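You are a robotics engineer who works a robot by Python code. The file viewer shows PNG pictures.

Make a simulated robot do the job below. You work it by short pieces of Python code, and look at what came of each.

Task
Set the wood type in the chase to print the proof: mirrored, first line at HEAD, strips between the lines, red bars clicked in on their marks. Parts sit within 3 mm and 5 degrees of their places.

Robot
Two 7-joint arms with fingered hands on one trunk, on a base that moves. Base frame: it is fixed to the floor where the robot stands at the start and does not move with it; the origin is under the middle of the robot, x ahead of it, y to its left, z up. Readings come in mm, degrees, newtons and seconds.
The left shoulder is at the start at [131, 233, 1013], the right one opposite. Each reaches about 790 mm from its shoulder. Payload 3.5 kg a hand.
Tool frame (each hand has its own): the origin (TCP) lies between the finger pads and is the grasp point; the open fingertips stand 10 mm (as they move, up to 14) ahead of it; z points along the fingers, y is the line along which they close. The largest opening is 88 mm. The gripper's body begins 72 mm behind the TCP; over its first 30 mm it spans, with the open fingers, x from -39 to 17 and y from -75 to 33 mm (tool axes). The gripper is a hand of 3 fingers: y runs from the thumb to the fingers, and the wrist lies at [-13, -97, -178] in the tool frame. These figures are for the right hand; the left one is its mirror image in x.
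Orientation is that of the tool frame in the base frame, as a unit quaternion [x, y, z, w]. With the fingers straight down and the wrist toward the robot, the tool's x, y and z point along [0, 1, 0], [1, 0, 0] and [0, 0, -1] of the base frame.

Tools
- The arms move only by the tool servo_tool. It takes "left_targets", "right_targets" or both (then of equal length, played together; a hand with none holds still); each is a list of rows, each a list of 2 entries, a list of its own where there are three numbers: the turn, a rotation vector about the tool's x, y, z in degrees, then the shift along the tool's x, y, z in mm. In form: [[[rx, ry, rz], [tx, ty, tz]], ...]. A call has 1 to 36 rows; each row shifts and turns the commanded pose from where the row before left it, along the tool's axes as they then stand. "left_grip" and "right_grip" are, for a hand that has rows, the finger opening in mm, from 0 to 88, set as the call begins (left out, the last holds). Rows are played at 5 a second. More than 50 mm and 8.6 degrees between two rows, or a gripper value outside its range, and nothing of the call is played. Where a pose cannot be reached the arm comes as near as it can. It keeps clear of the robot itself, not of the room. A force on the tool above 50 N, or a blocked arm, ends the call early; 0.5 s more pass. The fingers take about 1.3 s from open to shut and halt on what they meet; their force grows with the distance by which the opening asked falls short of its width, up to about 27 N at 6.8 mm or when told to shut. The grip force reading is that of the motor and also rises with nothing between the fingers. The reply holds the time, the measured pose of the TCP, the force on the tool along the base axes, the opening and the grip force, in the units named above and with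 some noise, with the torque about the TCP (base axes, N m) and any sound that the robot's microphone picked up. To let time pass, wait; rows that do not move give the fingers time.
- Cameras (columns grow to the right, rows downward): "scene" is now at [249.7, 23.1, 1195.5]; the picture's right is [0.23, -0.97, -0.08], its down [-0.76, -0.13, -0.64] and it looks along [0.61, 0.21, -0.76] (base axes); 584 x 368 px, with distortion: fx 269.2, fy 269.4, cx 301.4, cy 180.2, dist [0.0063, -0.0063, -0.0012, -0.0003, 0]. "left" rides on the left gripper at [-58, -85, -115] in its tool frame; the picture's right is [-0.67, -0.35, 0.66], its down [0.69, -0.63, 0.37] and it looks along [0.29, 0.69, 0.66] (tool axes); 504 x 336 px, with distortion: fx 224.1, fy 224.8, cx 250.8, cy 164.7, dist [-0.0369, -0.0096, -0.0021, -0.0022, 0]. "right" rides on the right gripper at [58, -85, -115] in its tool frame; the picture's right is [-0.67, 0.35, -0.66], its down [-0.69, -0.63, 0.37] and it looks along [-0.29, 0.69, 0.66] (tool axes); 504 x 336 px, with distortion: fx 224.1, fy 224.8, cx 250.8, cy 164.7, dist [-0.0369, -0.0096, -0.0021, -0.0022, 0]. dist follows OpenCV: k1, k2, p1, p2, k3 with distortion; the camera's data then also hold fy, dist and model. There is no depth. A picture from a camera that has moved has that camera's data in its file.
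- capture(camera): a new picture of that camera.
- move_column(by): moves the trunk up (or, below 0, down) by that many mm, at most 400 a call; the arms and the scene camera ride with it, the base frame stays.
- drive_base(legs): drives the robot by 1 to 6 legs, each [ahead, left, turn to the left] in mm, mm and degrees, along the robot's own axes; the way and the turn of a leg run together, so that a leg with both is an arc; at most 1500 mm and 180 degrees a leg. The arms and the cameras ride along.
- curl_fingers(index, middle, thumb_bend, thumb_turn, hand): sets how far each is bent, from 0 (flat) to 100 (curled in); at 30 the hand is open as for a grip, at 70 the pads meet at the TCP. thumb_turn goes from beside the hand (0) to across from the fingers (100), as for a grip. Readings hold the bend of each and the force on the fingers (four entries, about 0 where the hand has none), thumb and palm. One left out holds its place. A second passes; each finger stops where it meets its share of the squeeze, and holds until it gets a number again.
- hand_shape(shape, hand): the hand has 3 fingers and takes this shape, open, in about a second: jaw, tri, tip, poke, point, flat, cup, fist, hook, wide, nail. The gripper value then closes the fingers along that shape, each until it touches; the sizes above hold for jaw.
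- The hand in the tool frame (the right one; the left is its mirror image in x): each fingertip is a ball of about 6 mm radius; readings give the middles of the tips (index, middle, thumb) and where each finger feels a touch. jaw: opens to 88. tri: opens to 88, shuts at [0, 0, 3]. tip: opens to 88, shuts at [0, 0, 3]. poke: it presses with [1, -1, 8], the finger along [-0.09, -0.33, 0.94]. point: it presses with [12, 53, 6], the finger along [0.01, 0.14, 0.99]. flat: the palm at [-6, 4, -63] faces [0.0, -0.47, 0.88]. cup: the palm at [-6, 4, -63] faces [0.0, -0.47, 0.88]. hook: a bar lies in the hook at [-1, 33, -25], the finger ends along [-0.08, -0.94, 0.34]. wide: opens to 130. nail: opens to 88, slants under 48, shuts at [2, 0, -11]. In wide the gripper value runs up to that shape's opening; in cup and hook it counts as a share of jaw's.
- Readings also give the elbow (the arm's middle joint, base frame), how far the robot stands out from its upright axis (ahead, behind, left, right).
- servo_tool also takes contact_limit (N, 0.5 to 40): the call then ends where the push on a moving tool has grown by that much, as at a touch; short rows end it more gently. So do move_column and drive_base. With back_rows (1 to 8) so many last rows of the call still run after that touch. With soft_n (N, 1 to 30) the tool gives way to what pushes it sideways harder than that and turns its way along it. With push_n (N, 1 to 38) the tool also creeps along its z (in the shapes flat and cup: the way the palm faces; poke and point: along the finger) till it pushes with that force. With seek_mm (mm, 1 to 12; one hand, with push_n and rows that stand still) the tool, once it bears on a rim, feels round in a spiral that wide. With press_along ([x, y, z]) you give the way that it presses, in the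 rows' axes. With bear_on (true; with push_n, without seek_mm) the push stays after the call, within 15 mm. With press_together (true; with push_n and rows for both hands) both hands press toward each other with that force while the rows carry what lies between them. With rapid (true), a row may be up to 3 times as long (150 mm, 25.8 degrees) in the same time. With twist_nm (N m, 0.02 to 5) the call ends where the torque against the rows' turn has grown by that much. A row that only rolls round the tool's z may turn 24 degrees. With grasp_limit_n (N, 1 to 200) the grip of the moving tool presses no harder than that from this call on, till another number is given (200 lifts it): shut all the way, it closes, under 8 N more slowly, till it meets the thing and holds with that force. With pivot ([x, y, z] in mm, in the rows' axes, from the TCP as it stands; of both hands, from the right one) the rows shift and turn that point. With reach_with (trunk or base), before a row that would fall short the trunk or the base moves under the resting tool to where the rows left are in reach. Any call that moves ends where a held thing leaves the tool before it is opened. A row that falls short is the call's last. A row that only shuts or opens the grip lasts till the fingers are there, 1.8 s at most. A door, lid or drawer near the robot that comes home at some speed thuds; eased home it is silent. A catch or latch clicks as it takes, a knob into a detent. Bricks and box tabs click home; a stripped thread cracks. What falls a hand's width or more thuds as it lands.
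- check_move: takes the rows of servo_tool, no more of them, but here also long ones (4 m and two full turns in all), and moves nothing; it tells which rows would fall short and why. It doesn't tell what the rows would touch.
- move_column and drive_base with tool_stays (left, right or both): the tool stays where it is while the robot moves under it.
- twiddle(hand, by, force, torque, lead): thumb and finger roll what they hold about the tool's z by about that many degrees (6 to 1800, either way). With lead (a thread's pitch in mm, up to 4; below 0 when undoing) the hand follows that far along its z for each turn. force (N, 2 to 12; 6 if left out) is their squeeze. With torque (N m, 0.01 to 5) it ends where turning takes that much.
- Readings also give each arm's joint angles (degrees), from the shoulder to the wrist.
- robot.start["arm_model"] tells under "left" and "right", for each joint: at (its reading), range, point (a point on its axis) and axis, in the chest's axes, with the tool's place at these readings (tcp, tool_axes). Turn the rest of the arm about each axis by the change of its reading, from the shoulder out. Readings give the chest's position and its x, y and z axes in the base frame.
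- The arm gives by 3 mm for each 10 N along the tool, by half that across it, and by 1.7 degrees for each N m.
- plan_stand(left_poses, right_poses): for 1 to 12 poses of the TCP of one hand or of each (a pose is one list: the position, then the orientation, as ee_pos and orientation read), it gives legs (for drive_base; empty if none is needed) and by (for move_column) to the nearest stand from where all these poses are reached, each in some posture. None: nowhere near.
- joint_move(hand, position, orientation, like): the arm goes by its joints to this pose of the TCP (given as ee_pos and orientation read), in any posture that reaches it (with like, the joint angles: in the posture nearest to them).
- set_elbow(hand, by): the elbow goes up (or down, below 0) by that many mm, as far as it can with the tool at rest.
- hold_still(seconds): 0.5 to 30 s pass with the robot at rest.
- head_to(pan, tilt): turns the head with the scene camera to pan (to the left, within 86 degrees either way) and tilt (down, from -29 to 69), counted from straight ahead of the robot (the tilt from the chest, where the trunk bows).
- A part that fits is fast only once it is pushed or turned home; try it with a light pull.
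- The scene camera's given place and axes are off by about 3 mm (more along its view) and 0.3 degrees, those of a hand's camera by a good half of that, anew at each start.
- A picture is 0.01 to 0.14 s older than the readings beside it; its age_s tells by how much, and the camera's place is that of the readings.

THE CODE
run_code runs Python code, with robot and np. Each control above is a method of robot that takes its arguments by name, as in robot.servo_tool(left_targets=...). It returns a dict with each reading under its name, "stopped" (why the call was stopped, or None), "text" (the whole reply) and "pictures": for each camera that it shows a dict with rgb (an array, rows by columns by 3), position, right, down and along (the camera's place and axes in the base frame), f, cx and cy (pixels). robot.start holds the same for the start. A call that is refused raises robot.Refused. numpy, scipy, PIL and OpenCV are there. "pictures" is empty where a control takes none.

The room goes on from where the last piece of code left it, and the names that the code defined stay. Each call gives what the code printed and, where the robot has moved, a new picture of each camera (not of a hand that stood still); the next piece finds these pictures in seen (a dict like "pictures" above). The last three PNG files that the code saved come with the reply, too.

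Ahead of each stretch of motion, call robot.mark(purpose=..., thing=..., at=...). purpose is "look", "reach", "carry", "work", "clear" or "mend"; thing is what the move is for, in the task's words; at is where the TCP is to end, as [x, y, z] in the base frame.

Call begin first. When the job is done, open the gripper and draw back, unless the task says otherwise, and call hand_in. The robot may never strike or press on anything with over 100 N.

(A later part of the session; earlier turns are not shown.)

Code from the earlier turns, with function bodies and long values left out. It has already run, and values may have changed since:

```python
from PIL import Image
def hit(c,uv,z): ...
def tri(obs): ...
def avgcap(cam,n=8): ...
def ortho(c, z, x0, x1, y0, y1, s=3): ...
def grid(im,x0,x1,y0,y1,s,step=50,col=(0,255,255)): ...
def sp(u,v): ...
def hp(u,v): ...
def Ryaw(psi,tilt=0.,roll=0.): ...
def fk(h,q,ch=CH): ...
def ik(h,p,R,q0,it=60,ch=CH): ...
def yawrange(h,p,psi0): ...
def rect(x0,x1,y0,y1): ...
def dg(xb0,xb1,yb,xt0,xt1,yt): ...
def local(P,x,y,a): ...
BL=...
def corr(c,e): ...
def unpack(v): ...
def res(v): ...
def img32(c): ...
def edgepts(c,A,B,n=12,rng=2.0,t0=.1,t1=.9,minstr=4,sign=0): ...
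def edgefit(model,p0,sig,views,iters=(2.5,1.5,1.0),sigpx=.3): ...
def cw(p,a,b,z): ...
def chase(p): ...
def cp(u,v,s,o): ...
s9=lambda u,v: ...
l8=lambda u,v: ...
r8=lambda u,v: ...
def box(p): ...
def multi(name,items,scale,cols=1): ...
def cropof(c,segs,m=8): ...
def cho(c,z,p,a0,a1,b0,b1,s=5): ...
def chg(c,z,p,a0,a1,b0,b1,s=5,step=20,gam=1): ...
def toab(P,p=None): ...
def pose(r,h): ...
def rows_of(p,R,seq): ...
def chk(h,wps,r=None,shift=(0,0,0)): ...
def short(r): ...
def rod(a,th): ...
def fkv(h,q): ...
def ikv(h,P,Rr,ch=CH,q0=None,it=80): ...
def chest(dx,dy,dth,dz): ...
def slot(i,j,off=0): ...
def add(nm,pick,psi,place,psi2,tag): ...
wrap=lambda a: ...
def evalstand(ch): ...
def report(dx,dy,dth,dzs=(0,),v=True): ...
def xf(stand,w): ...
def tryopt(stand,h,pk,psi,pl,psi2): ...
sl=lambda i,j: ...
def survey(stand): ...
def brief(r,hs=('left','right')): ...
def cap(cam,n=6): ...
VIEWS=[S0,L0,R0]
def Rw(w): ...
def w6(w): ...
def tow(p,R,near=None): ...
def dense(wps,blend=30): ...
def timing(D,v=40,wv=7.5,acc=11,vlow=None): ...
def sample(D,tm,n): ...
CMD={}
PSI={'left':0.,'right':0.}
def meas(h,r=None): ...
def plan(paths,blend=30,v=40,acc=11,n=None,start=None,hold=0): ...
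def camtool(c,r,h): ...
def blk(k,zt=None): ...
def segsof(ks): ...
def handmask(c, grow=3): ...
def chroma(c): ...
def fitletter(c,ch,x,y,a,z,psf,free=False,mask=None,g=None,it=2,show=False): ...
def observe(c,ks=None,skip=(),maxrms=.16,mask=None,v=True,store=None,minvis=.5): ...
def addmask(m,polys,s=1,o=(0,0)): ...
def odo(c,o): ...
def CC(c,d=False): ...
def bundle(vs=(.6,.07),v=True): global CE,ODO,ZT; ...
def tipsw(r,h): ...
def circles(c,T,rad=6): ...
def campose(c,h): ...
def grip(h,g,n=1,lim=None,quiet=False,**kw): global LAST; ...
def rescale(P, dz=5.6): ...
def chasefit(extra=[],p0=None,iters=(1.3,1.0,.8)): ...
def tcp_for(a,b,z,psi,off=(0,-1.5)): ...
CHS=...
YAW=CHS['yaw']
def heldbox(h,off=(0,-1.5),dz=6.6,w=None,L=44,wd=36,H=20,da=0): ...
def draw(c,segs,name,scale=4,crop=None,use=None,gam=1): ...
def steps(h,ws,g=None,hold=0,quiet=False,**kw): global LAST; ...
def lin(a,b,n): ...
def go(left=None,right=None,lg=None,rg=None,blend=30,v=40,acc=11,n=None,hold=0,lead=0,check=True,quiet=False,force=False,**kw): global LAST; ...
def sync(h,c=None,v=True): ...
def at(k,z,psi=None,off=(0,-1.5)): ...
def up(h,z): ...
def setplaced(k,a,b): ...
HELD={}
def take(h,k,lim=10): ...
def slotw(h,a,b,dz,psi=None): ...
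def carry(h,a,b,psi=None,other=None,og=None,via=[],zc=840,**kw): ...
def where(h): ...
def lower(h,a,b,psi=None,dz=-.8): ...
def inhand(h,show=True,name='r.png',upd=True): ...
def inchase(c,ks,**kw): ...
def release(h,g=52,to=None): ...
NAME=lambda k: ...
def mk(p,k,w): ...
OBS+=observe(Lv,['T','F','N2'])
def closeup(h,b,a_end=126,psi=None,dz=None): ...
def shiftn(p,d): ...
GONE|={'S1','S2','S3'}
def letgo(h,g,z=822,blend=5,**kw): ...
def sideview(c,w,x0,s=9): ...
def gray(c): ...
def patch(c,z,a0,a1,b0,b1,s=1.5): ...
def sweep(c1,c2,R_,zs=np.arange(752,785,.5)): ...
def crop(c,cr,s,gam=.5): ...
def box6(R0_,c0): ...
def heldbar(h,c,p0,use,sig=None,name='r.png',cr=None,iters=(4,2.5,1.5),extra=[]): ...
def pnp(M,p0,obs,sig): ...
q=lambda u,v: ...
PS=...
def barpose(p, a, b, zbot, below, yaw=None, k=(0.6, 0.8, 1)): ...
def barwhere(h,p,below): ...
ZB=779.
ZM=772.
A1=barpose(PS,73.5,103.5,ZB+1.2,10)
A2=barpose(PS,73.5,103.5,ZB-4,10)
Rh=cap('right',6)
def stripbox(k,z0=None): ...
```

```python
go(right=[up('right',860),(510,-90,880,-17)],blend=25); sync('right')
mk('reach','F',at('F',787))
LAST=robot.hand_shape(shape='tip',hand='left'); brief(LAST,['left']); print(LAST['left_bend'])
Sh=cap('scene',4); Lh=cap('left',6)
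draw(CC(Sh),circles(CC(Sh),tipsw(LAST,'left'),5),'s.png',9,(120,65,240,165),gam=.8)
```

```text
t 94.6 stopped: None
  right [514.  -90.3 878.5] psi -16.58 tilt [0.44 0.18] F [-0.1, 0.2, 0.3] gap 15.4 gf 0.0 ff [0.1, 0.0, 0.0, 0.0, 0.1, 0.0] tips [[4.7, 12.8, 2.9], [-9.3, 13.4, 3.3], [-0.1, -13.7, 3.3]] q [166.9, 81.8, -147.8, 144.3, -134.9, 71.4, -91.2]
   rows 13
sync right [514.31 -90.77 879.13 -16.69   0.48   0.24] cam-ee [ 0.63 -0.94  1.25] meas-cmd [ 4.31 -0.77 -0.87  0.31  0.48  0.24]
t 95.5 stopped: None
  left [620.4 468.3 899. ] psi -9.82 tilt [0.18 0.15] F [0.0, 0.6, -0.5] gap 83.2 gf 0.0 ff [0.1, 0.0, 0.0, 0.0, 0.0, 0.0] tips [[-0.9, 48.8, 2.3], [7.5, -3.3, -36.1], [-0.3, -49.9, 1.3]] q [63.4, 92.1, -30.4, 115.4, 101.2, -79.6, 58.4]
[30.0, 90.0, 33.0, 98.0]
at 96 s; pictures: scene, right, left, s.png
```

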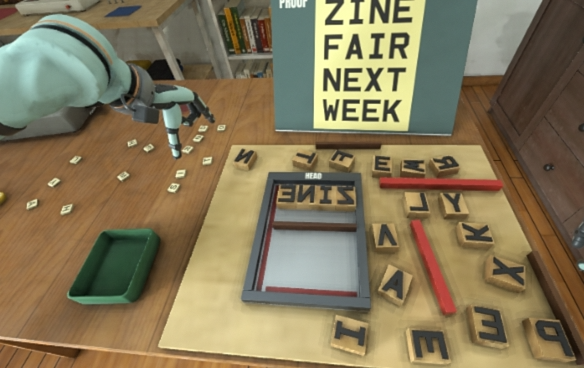

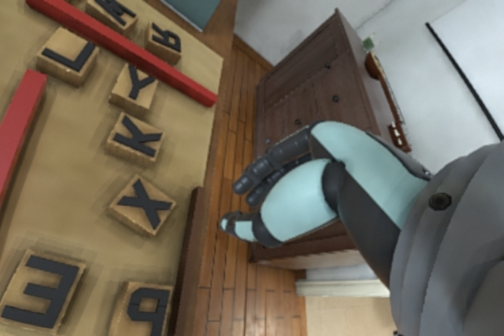

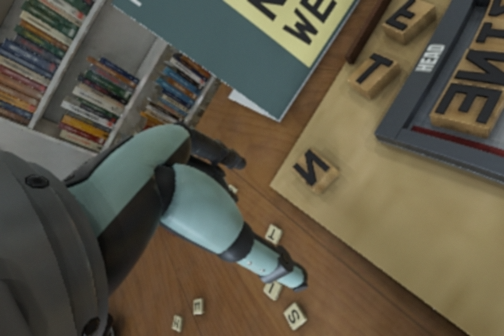

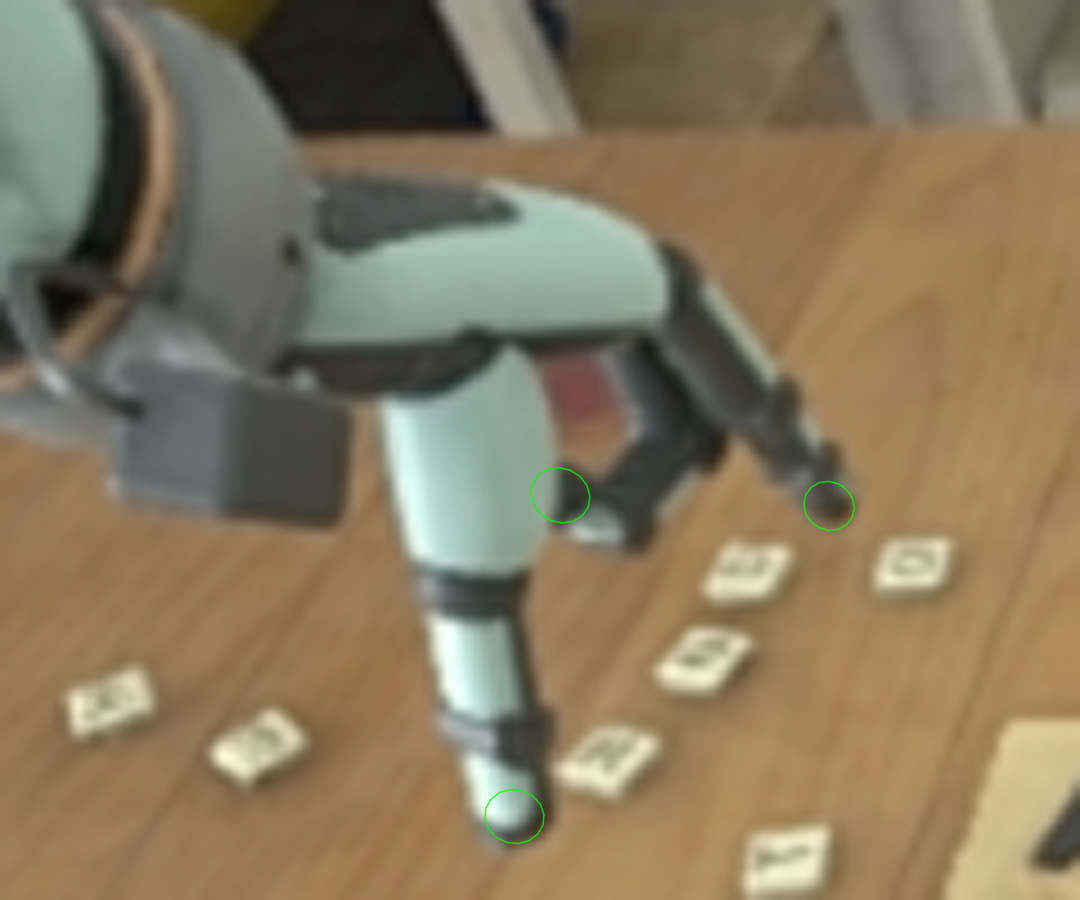

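```python
sync('left',v=False)
psiF=BL['F'][2]-90; t=at('F',790,psiF,off=(-.6,-1.5)); mk('reach','F',t)
go(left=[(t[0]-5,t[1],850,psiF),(t[0],t[1],825,psiF),t],lg=44,blend=25); sync('left')
c=cap('left',6); print(tipsw(LAST,'left').round(1))
draw(CC(c),{**segsof(['F','E2']),**box(stripbox('S2')),**circles(CC(c),tipsw(LAST,'left'),5)},'l.png',5,(170,40,440,300),gam=.6)
```

```text
t 99.0 stopped: None
  left [716.2 216.7 791.6] psi -16.42 tilt [-0.07  0.09] F [-0.2, -0.4, -0.5] gap 44.1 gf 0.1 ff [0.1, 0.0, 0.0, 0.0, 0.0, 0.0] tips [[-0.6, 28.3, 3.2], [7.3, -2.7, -38.8], [0.0, -29.4, 2.9]] q [82.5, 42.0, -52.8, 91.2, 72.7, -87.5, 72.2]
   rows 12
sync left [715.83 216.63 790.84 -16.44  -0.07   0.07] cam-ee [-0.73 -0.14 -1.52] meas-cmd [ 1.74  0.14  0.84 -0.06 -0.07  0.07]
[[743.2 208.1 788.4]
 [715.6 224.4 830.4]
 [688.  225.  788.7]]
at 99 s; pictures: scene, left, l.png
```

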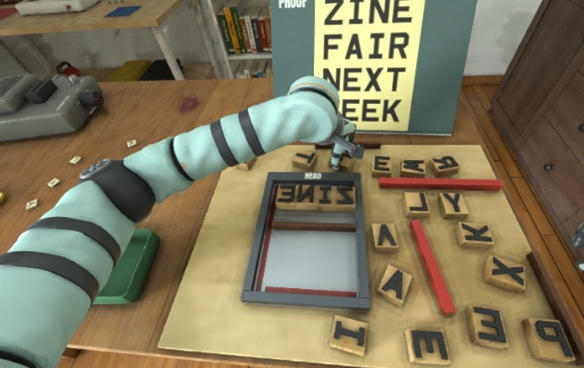

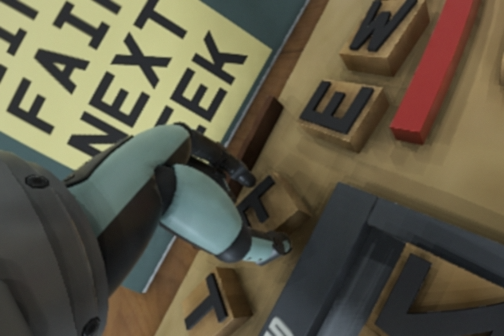

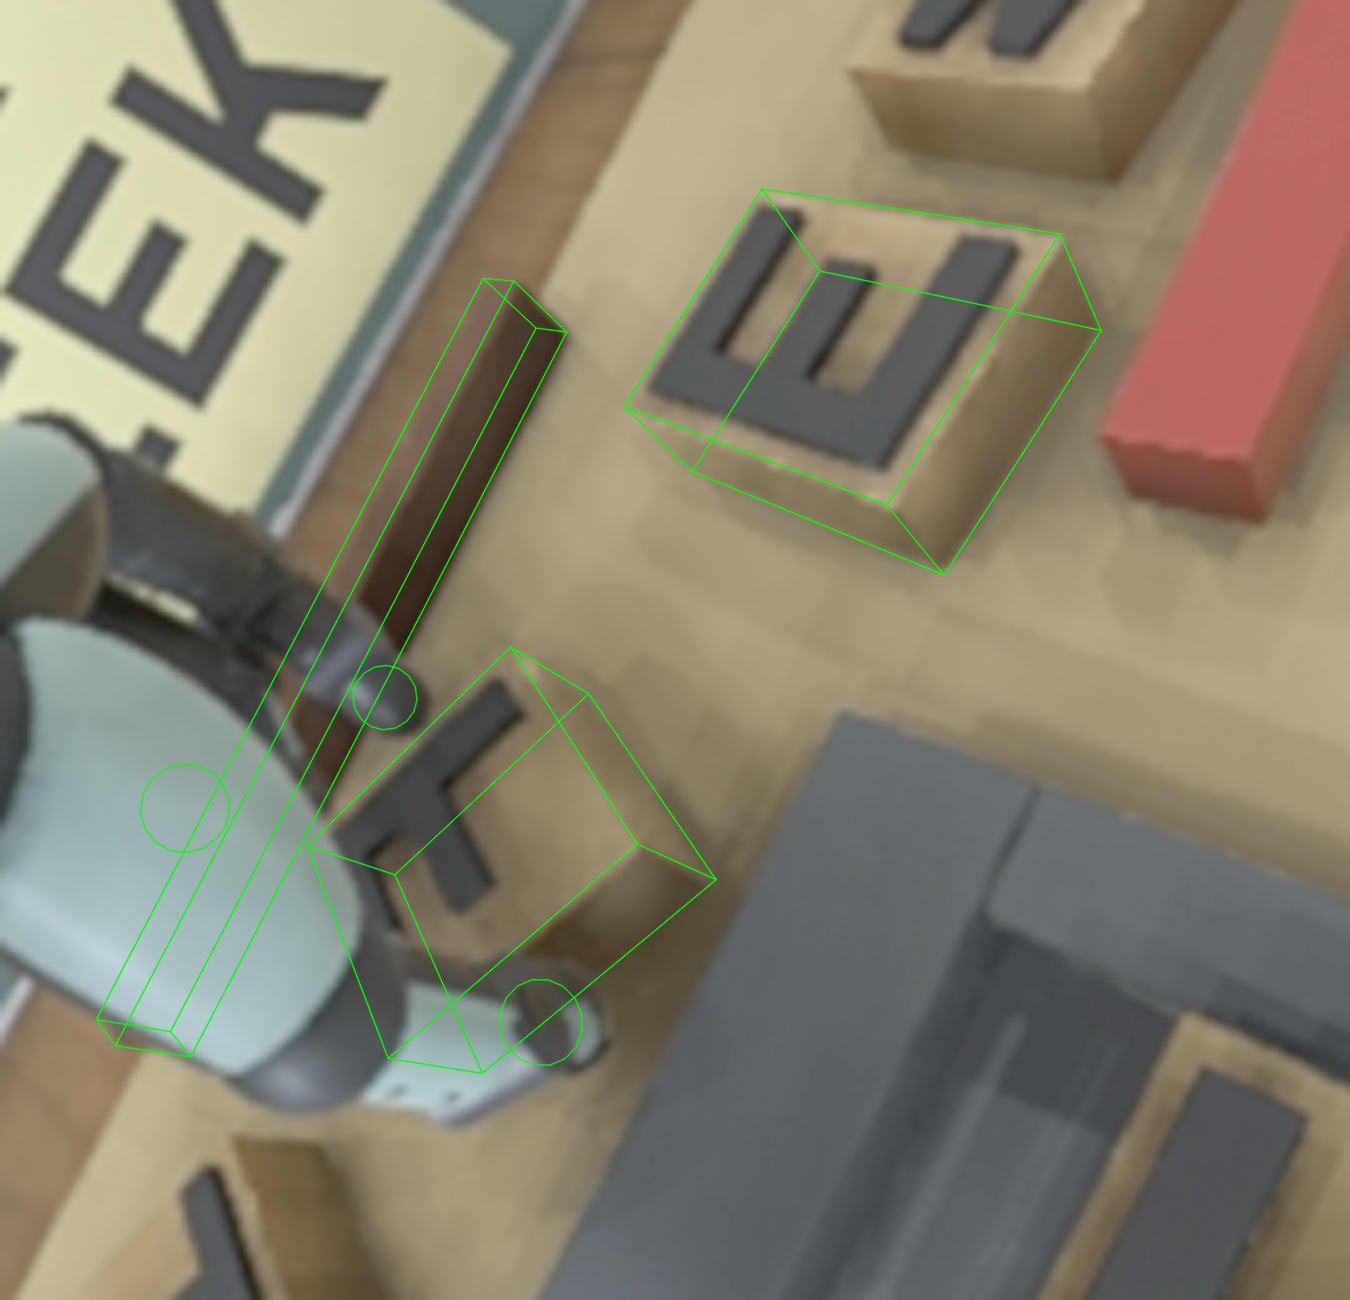

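```python
Lf=c; OBS+=observe(Lf,['E2','W','T']); VIEWS.append(Lf)
def take(h,k,lim=10,fix=None,wide=False):
    if fix is not None: r=steps(h,[fix],g=0,hold=5,grasp_limit_n=lim); sync(h)
    else: r=grip(h,0,lim=lim)
    w=CMD[h]; R=Rw(w); d=np.array([BL[k][0]-w[0],BL[k][1]-w[1],0])
    T=np.array(r[h+'_fingertips']); tip=r[h+'_shape']=='tip'; yc=((T[0,1] if tip else (T[0,1]+T[1,1])/2)+T[2,1])/2
    HELD[h]=dict(k=k,off=(float(d@R[:,0]),float(yc)),hz=float(w[2]-ZM),wide=wide); GONE.add(k)
    print('held',HELD[h],'was at y',round(d@R[:,1],1)); n=36 if wide else 44
    assert n-10<r[h+'_finger_gap']<n+1 and min(np.array(r[h+'_finger forces'])[[0,4]])>.3,'grip looks wrong'
def inhand(h,show=True,name=None,upd=True):
    c=cap(h,5); w=tow(*campose(c,h),near=PSI[h]); cc=CC(c); H=HELD[h]; L,wd=(36,44) if H.get('wide') else (44,36)
    p0=heldbox(h,H['off'],23-H['hz'],w=w,L=L,wd=wd); sd='p' if h=='right' else 'm'; t=(.65,.95) if h=='right' else (.05,.35)
    p,rep=edgefit(box,p0,dict(x=2,y=2,yaw=2,L=.01,w=.01,zt=.01,zb=.01),[(cc,[sd+'B',sd+'T',('sB',)+t,('sT',)+t])],iters=(2.5,1.5,1.2),sigpx=.6)
    d=np.array([p['x']-w[0],p['y']-w[1],0])@Rw(w); print('in hand: off',d[:2].round(2),'was',np.round(H['off'],2),'yaw',round(p['yaw']-w[3],2),rep); H['dyaw']=p['yaw']-w[3]
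    if show: draw(cc,box(p),name or h[0]+'.png',5,(160,130,300,300) if h=='right' else (204,130,344,300),gam=.7)
    if upd and np.abs(d[:2]-H['off']).max()<2.5: H['off']=tuple((d[:2]+H['off'])/2)
    return c
take('left','F',fix=at('F',789.6,psiF,off=(-.6,-1.5)),wide=True)
carry('left',72,134,psi=YAW-90); c=inhand('left'); where('left')
```

```text
E2:[-0.8, 0.2, 0.0] 0.12 | W:[-1.1, 0.7, 0.1] 0.09 | T:[-0.9, -0.6, 0.0] 0.08 | 
t 100.4 stopped: None
  left [714.2 215.7 788.6] psi -16.42 tilt [-0.07  0.09] F [0.5, -0.6, 0.1] gap 30.5 gf 10.1 ff [9.1, 0.0, 0.0, 0.0, 9.1, 0.0] tips [[-0.1, 20.9, 3.7], [6.8, -3.1, -45.1], [-0.3, -22.9, 2.0]] q [82.3, 42.1, -52.9, 91.7, 72.6, -87.6, 72.5]
  >> left_mean force: [0.12, 0.03, 0.18]
  >> left_touch: [[0.1, 17.9, 2.4], -, [0.5, -17.5, 2.0]]
  >> right_mean force: [-0.22, 0.04, 0.03]
sync left [714.18 216.46 788.8  -16.37  -0.1    0.04] cam-ee [-0.04  1.52  0.39] meas-cmd [ 0.09 -0.03 -0.8   0.02 -0.1   0.04]
held {'k': 'F', 'off': (-0.5951261274106059, -1.0), 'hz': 16.795772731186503, 'wide': True} was at y -1.6
t 103.5 stopped: None
  left [511.5 236.4 823.2] psi -81.62 tilt [ 0.14 -0.33] F [-0.5, 0.4, -0.7] gap 30.3 gf 9.9 ff [9.2, 0.1, 0.0, 0.0, 9.1, 0.1] tips [[-0.1, 20.9, 3.7], [6.9, -2.3, -49.6], [0.3, -21.9, 1.8]] q [67.9, 59.9, -38.8, 124.8, 111.3, -83.3, 15.1]
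  >> left_touch: [[0.2, 17.9, 3.4], -, [-0.3, -17.8, 2.1]]
   rows 13
sync left [511.04 237.25 823.15 -81.62   0.16  -0.17] cam-ee [-0.91  1.7  -0.1 ] meas-cmd [-1.76  1.26  0.35 -0.07  0.16 -0.17]
in hand: off [0.15 0.57] was [-0.6 -1. ] yaw 0.42 ['0:mB n7 +0.11/0.07', '0:mT n7 -0.10/0.10', '0:sB n3 -0.11/0.00', '0:sT n4 +0.09/0.11']
block a,b [ 72.72 135.18] over bed 27.35 yaw 89.93
at 103 s; pictures: scene, left, l.png
```

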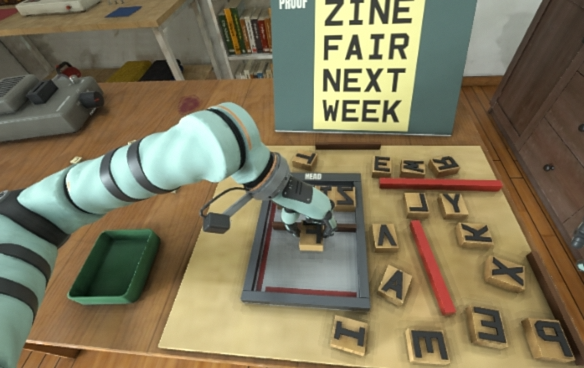

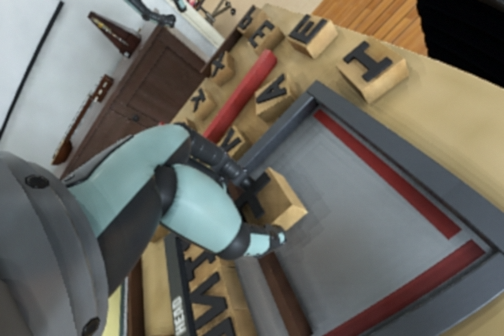

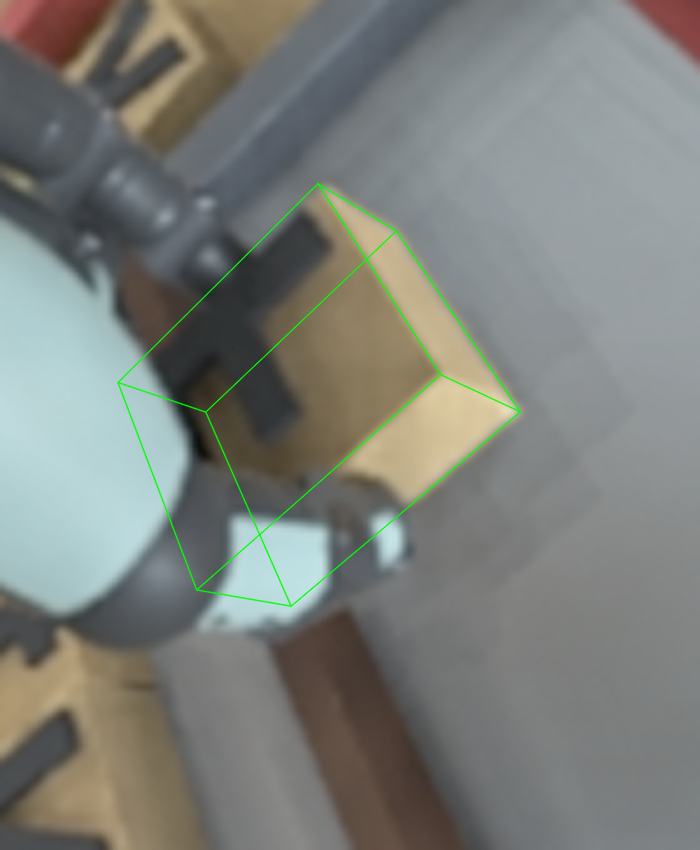

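```python
PW=YAW-90
go(left=[slotw('left',72,134,20,PW),slotw('left',72,134,0.6,PW)],blend=3,v=12,acc=4,check=False); sync('left'); where('left')
dz=CMD['left'][2]-HELD['left']['hz']-ZB
assert -1<dz<2.2 and abs(LAST['left_ft_force'][2])<3
def shove(h,a,b_end,psi,dz,lim=4,what='strip'):
    b0=where(h)[1]; A1=slotw(h,a,b_end+3,dz,psi); A2=slotw(h,a,b_end-4,dz,psi); mk('work',what,slotw(h,a,b_end,dz,psi))
    n=int(np.ceil((b0-b_end-3)/4.5))+1; fr=np.cumsum([.4]+[1]*(n-2)+[.6]); fr/=fr[-1]; S=CMD[h].copy()
    steps(h,[S+(w6(A1)-S)*f for f in fr]+lin(A1,A2,7),contact_limit=lim); sync(h); return where(h)
shove('left',72,74,PW,max(dz,.8),what='strip and first line')
c=cap('left',6); Sv=cap('scene',4); draw(CC(Sv),{},'s.png',9,(255,160,385,260))
```

```text
t 104.6 stopped: None
  left [512.6 237.4 796.1] psi -81.62 tilt [-0.47  0.08] F [0.1, -0.6, -0.6] gap 30.3 gf 10.0 ff [9.3, 0.0, 0.1, 0.1, 9.3, 0.0] tips [[-0.1, 20.9, 3.7], [6.9, -2.3, -49.6], [0.3, -21.9, 1.8]] q [63.9, 58.5, -39.5, 124.2, 106.5, -81.1, 12.2]
  >> left_touch: [[0.1, 18.6, 3.0], -, [-0.1, -17.7, 2.3]]
   rows 4
sync left [512.39 237.22 796.4  -81.62  -0.33   0.21] cam-ee [-0.41 -0.36  0.6 ] meas-cmd [ 0.07  0.51  0.01 -0.07 -0.33  0.21]
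block a,b [ 72.49 133.86] over bed 0.61 yaw 89.93
block a,b [ 72.49 133.86] over bed 0.61 yaw 89.93
t 108.7 stopped: stopped in row 18 (left hand): the force on the tool changed by as much as was asked; the commanded pose now lies on the row's line, as far along as the tool got
  left [570.  245.8 798. ] psi -81.51 tilt [ 0.12 -0.11] F [-2.1, -1.6, -0.6] gap 30.0 gf 9.4 ff [9.7, 0.0, 0.0, 0.1, 9.0, 0.0] tips [[-0.1, 20.9, 3.7], [6.9, -2.3, -49.6], [0.3, -21.9, 1.8]] q [67.8, 55.5, -40.0, 110.5, 111.7, -83.4, 2.9]
  >> left_touch: [[-0.3, 18.3, 2.8], -, [0.3, -18.1, 2.6]]
sync left [569.51 245.3  797.36 -81.61   0.03  -0.03] cam-ee [-0.98 -1.   -1.28] meas-cmd [-6.12 -0.82  0.77 -0.06  0.03 -0.03]
block a,b [72.09 76.17] over bed 1.57 yaw 89.94
at 109 s; pictures: scene, left, s.png
```

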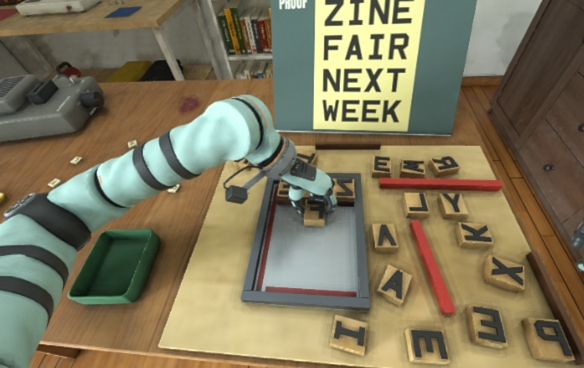

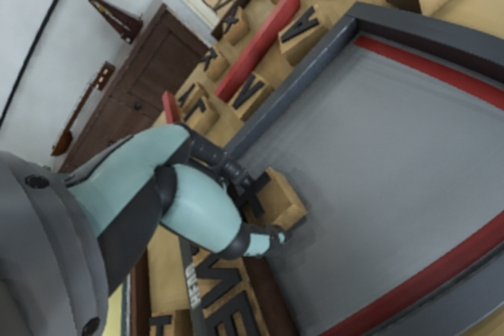

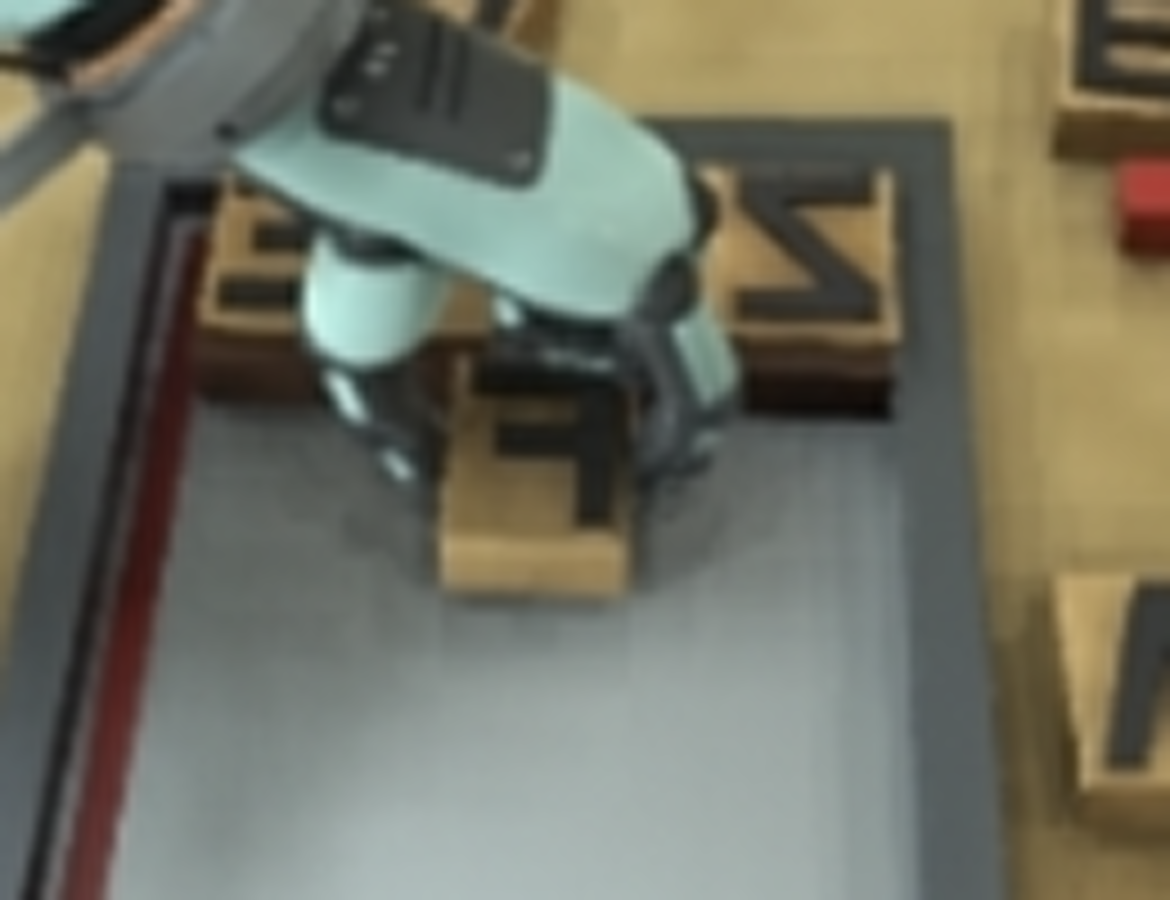

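```python
setplaced('Z',18,22);setplaced('I1',54,22);setplaced('N1',90,22);setplaced('E1',126,22)
inchase(Sv,['Z']); inchase(c,['E1'],minvis=.3)
Image.fromarray(sideview(CC(Sv),tow(*campose(c,'left'),near=PW),0)).save('s.png')
c=inhand('left',upd=False)
sb=dict(x=0,y=0,yaw=YAW+90,L=144,w=8,zt=ZB+18,zb=ZB+2); sb['x'],sb['y']=cw(CHS,72,48,0)[:2]
draw(CC(Sv),{**box(sb),**{k:v for k,v in chase(CHS).items()}},'r.png',9,(255,160,385,260))
```

```text
{'Z': ([18.8, 22.7], 0.1)} not fitted: []
{} not fitted: ['E1']
in hand: off [-0.13  0.73] was [-0.22 -0.22] yaw 0.19 ['0:mB n7 -0.08/0.21', '0:mT n7 +0.01/0.10', '0:sB n3 +0.03/0.03', '0:sT n4 -0.03/0.39']
at 109 s; pictures: s.png, l.png, r.png
```

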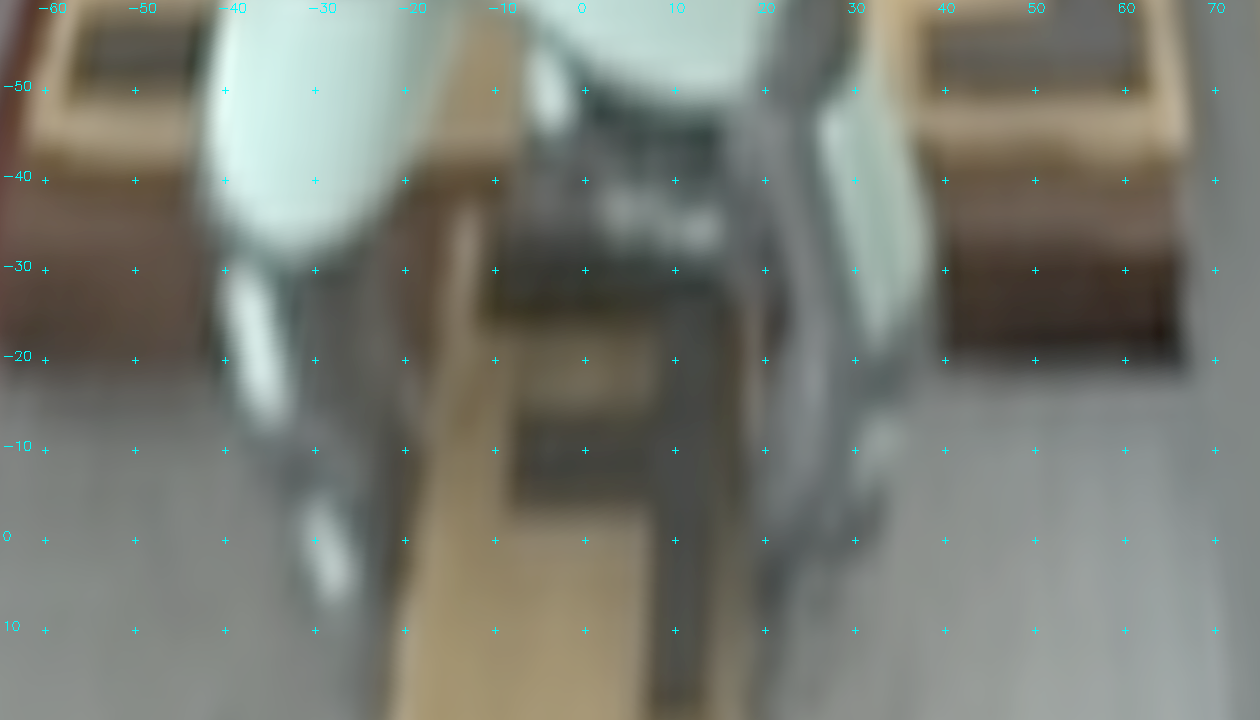

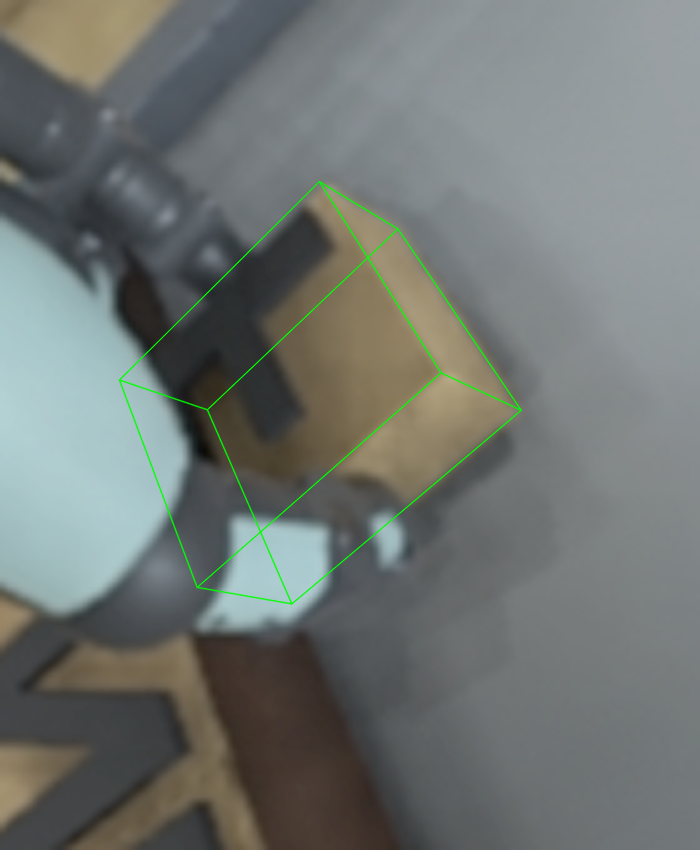

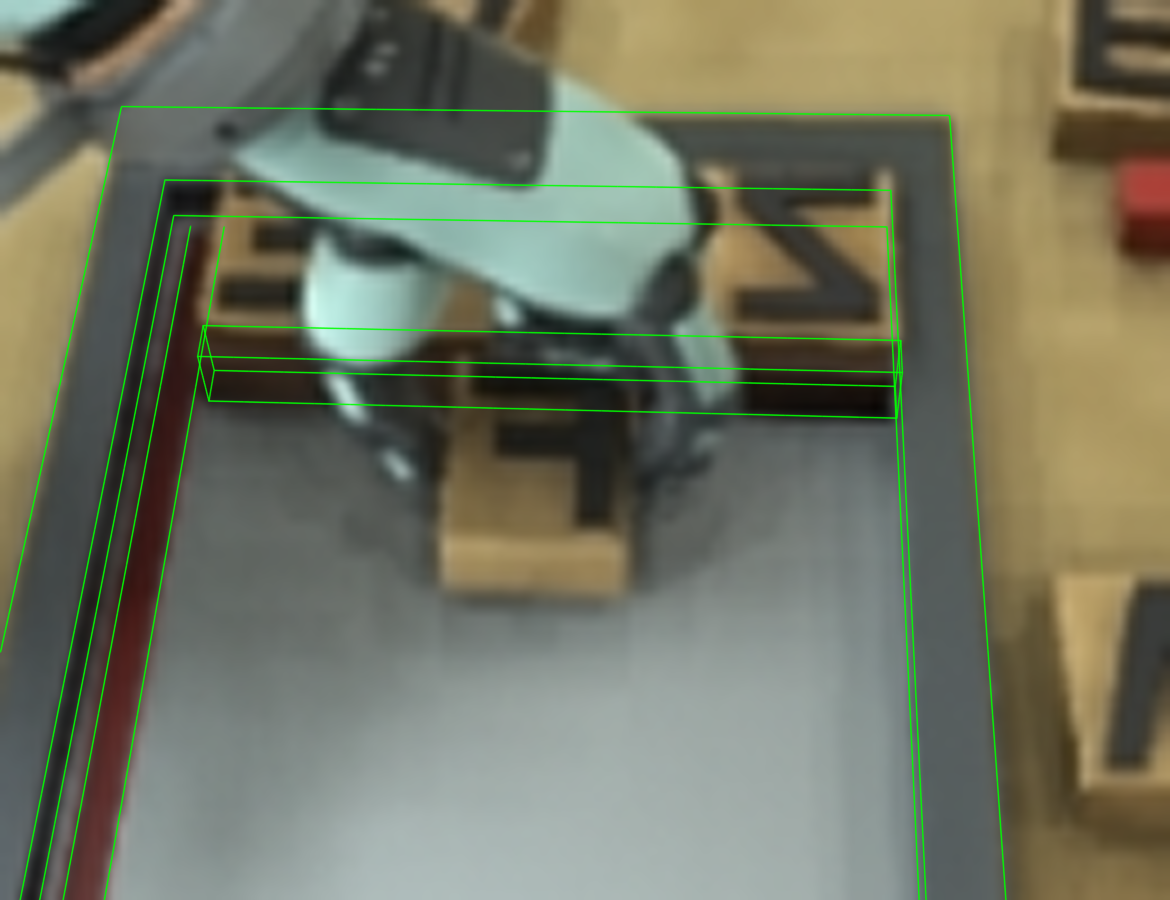

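```python
def corner(h,b,psi,dz,a_end=18):
    a0=where(h)[0]; mk('carry',HELD[h]['k'],slotw(h,a_end,b,dz,psi)); S=CMD[h].copy()
    A0=w6(slotw(h,a0-14,b,dz,psi)); A1=w6(slotw(h,a_end+2,b,dz,psi)); A2=w6(slotw(h,a_end-3,b,dz,psi))
    steps(h,[S+(A0-S)*f for f in(.12,.38,.68,1)]+lin(A0,A1,int(np.ceil((a0-16-a_end)/4.6)))+lin(A1,A2,5),contact_limit=3); sync(h); return where(h)
ab=corner('left',77.2,PW,5.8)
c=cap('left',6); Sv=cap('scene',4); draw(CC(Sv),{},'s.png',9,(255,160,385,260))
```

```text
block a,b [72.09 76.17] over bed 1.57 yaw 89.94
t 112.0 stopped: stopped in row 14 (left hand): the force on the tool changed by as much as was asked; the commanded pose now lies on the row's line, as far along as the tool got
  left [578. 198. 801.] psi -81.51 tilt [0.11 0.01] F [-0.7, -0.8, -0.2] gap 29.4 gf 10.1 ff [9.7, 0.0, 0.1, 0.0, 9.7, 0.0] tips [[-0.5, 19.7, 3.6], [6.9, -2.3, -49.6], [1.4, -24.7, 2.2]] q [73.4, 48.7, -44.1, 107.3, 107.8, -83.5, 8.0]
  >> left_touch: [[0.3, 15.7, 2.9], -, [0.9, -20.2, 2.2]]
sync left [577.41 197.86 800.99 -81.44   0.14  -0.02] cam-ee [-1.18 -0.28 -0.03] meas-cmd [ 0.53  9.18 -0.61  0.11  0.14 -0.02]
block a,b [24.   75.33] over bed 5.19 yaw -89.89
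at 112 s; pictures: scene, left, s.png
```

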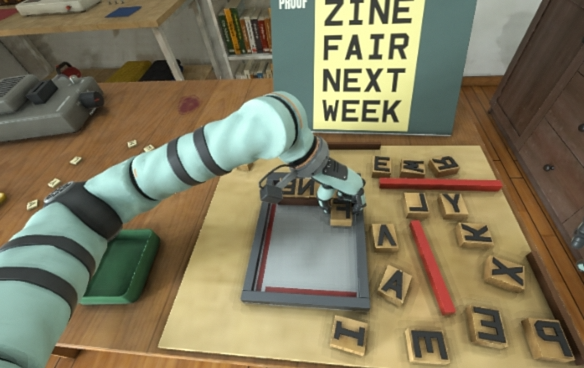

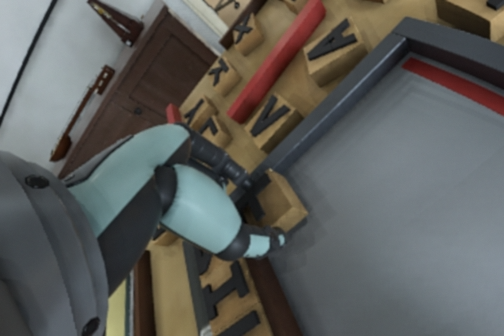

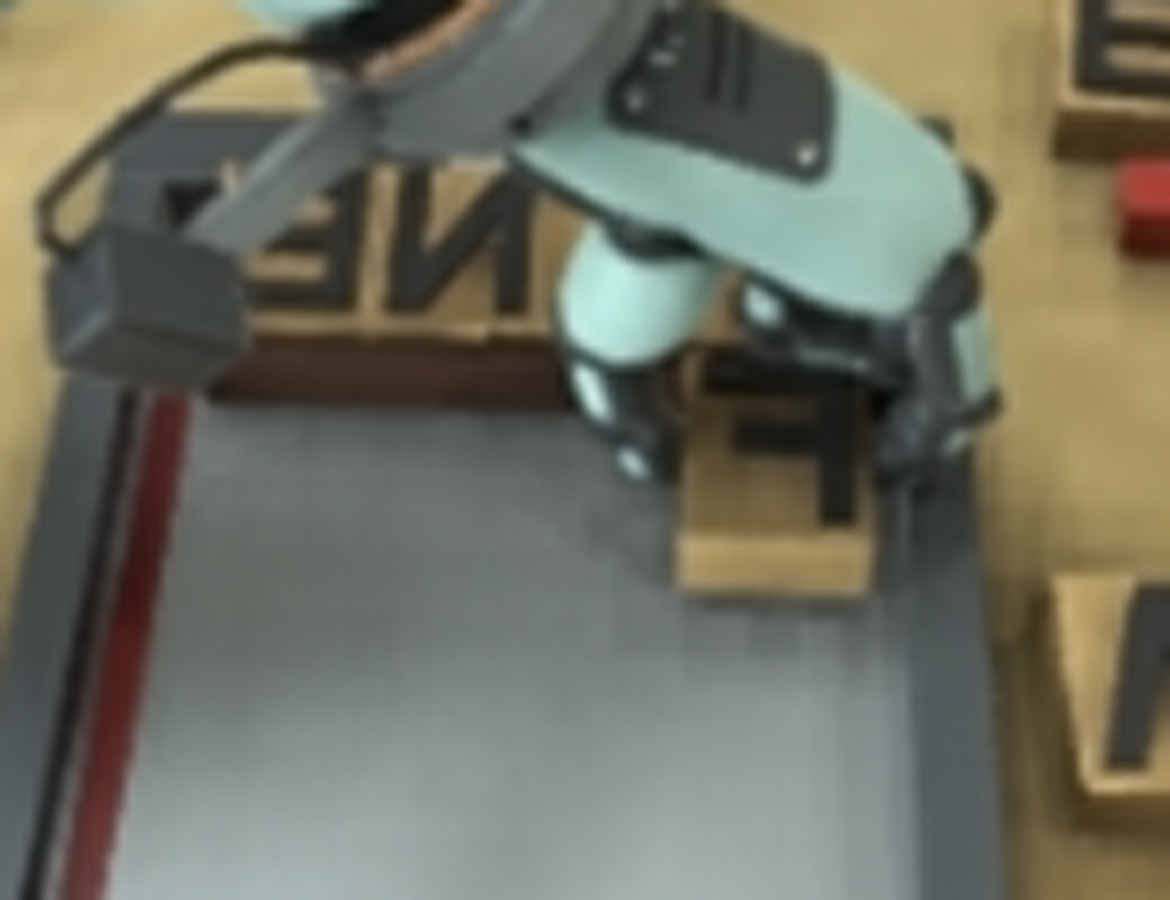

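```python
w=CMD['left'].copy(); w[:3]-=Ryaw(PW)[:,1]*3
mk('clear','F',w); steps('left',[w],g=41,hold=2); sync('left')
def fingerpose(h,i,a,b,z,psi,tilt,roll=0):
    R=Ryaw(psi,tilt,roll); P=cw(CHS,a,b,z)-R@np.array(LAST[h+'_fingertips'][i]); return np.r_[P,psi,tilt,roll]
T=tipsw(LAST,'left'); print(toab(T).round(1),(T[:,2]-ZB).round(1))
c=cap('left',6); Sv=cap('scene',4); draw(CC(Sv),{},'s.png',9,(255,160,385,260))
```

```text
t 113.6 stopped: None
  left [576.9 200.9 801.6] psi -81.51 tilt [0.11 0.01] F [-0.3, 3.5, 1.1] gap 39.7 gf 0.1 ff [3.1, 0.1, 0.1, 0.0, 0.0, 0.1] tips [[-0.1, 23.7, 3.6], [6.7, -2.8, -44.0], [-0.2, -28.1, 2.8]] q [73.1, 49.2, -43.9, 107.6, 108.1, -83.4, 7.8]
  >> left_mean force: [0.0, 0.98, 0.44]
  >> left_touch: [[-2.7, 27.4, 8.8], -, -]
  >> right_mean force: [-0.08, -0.12, -0.17]
sync left [576.38 201.15 801.45 -81.48   0.15   0.02] cam-ee [-1.05  0.49 -0.29] meas-cmd [-0.59  0.32  0.47 -0.05  0.01  0.05]
[[ 3.2 75.2]
 [29.6 68.5]
 [55.  75.4]] [19.  66.6 19.9]
at 114 s; pictures: scene, left, s.png
```

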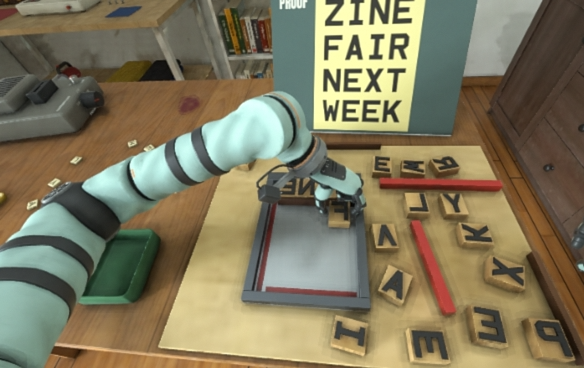

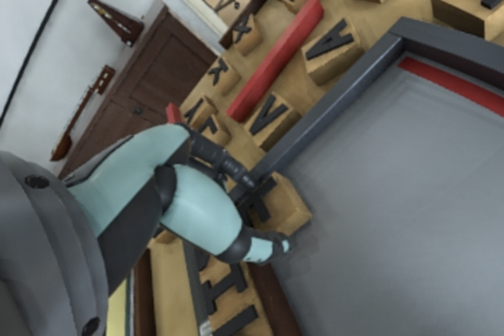

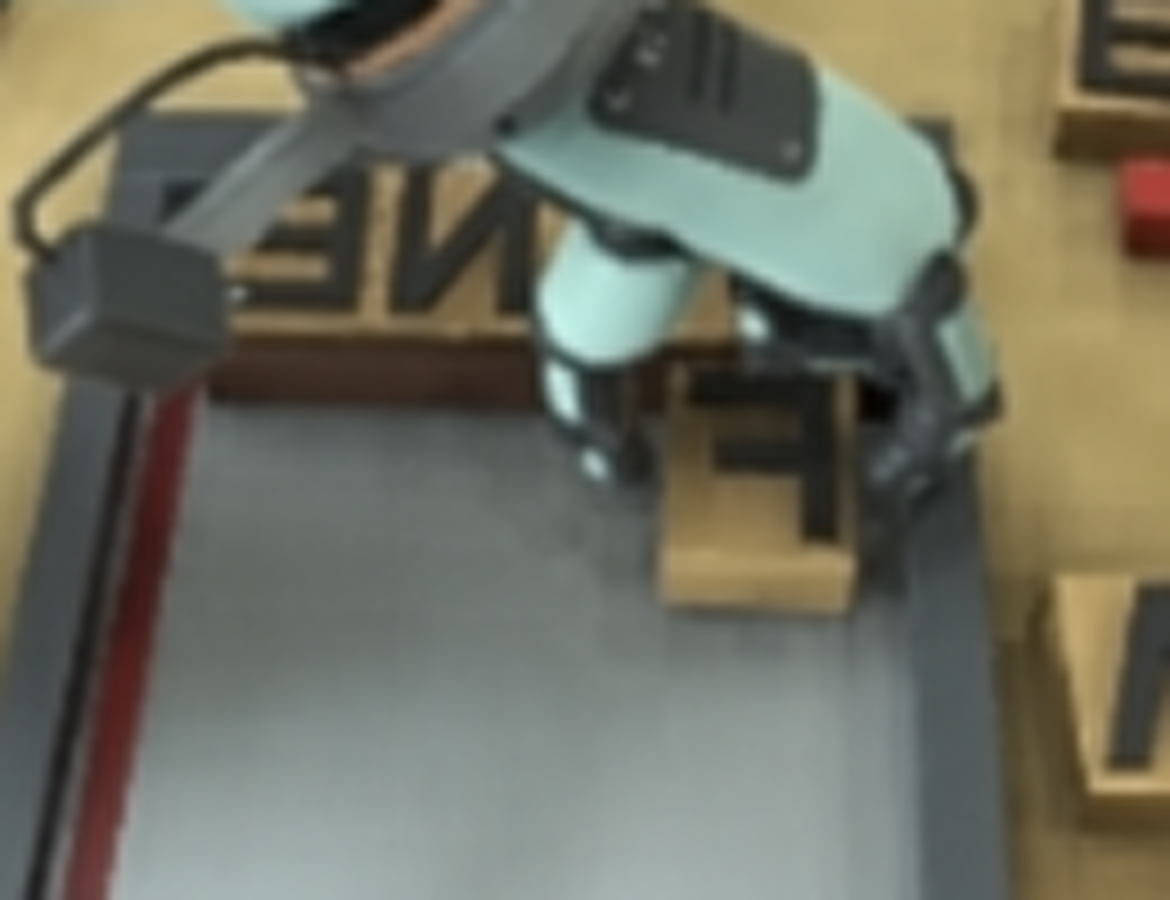

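```python
mk('work','F',fingerpose('left',2,41,75.3,ZB+16,PW,-10))
A0=fingerpose('left',2,56,75.3,ZB+19,PW,-6); A1=fingerpose('left',2,54,75.3,ZB+16.5,PW,-10.5)
steps('left',[(CMD['left']+A0)/2,A0,A1],quiet=True); 
A2=fingerpose('left',2,43,75.3,ZB+16,PW,-10.5); A3=fingerpose('left',2,37,75.3,ZB+16,PW,-10.5)
steps('left',lin(A1,A2,4)+lin(A2,A3,6),contact_limit=3); sync('left')
T=tipsw(LAST,'left'); print(toab(T).round(1),(T[:,2]-ZB).round(1))
Sv=cap('scene',4); draw(CC(Sv),{},'s.png',9,(255,160,385,260))
```

```text
t 117.3 stopped: stopped in row 10 (left hand): the force on the tool changed by as much as was asked; the commanded pose now lies on the row's line, as far along as the tool got
  left [578.5 186.9 803.5] psi -81.22 tilt [-10.45  -0.34] F [-0.5, 2.6, 0.2] gap 42.4 gf 0.1 ff [0.1, 0.0, 0.0, 0.1, 3.4, 0.0] tips [[-0.2, 26.8, 3.8], [8.0, -4.0, -39.4], [0.5, -29.0, 1.7]] q [66.4, 47.8, -38.4, 108.2, 105.9, -74.9, 0.3]
  >> left_touch: [-, -, [0.1, -24.4, 3.0]]
sync left [578.05 187.3  802.96 -81.13 -10.47  -0.35] cam-ee [-0.9   0.8  -1.08] meas-cmd [-0.97  2.3  -0.65  0.42  0.03 -0.35]
[[-14.3  75.7]
 [ 23.9  67.5]
 [ 41.   75.3]] [25.6 62.5 17.6]
at 117 s; pictures: scene, left, s.png
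```

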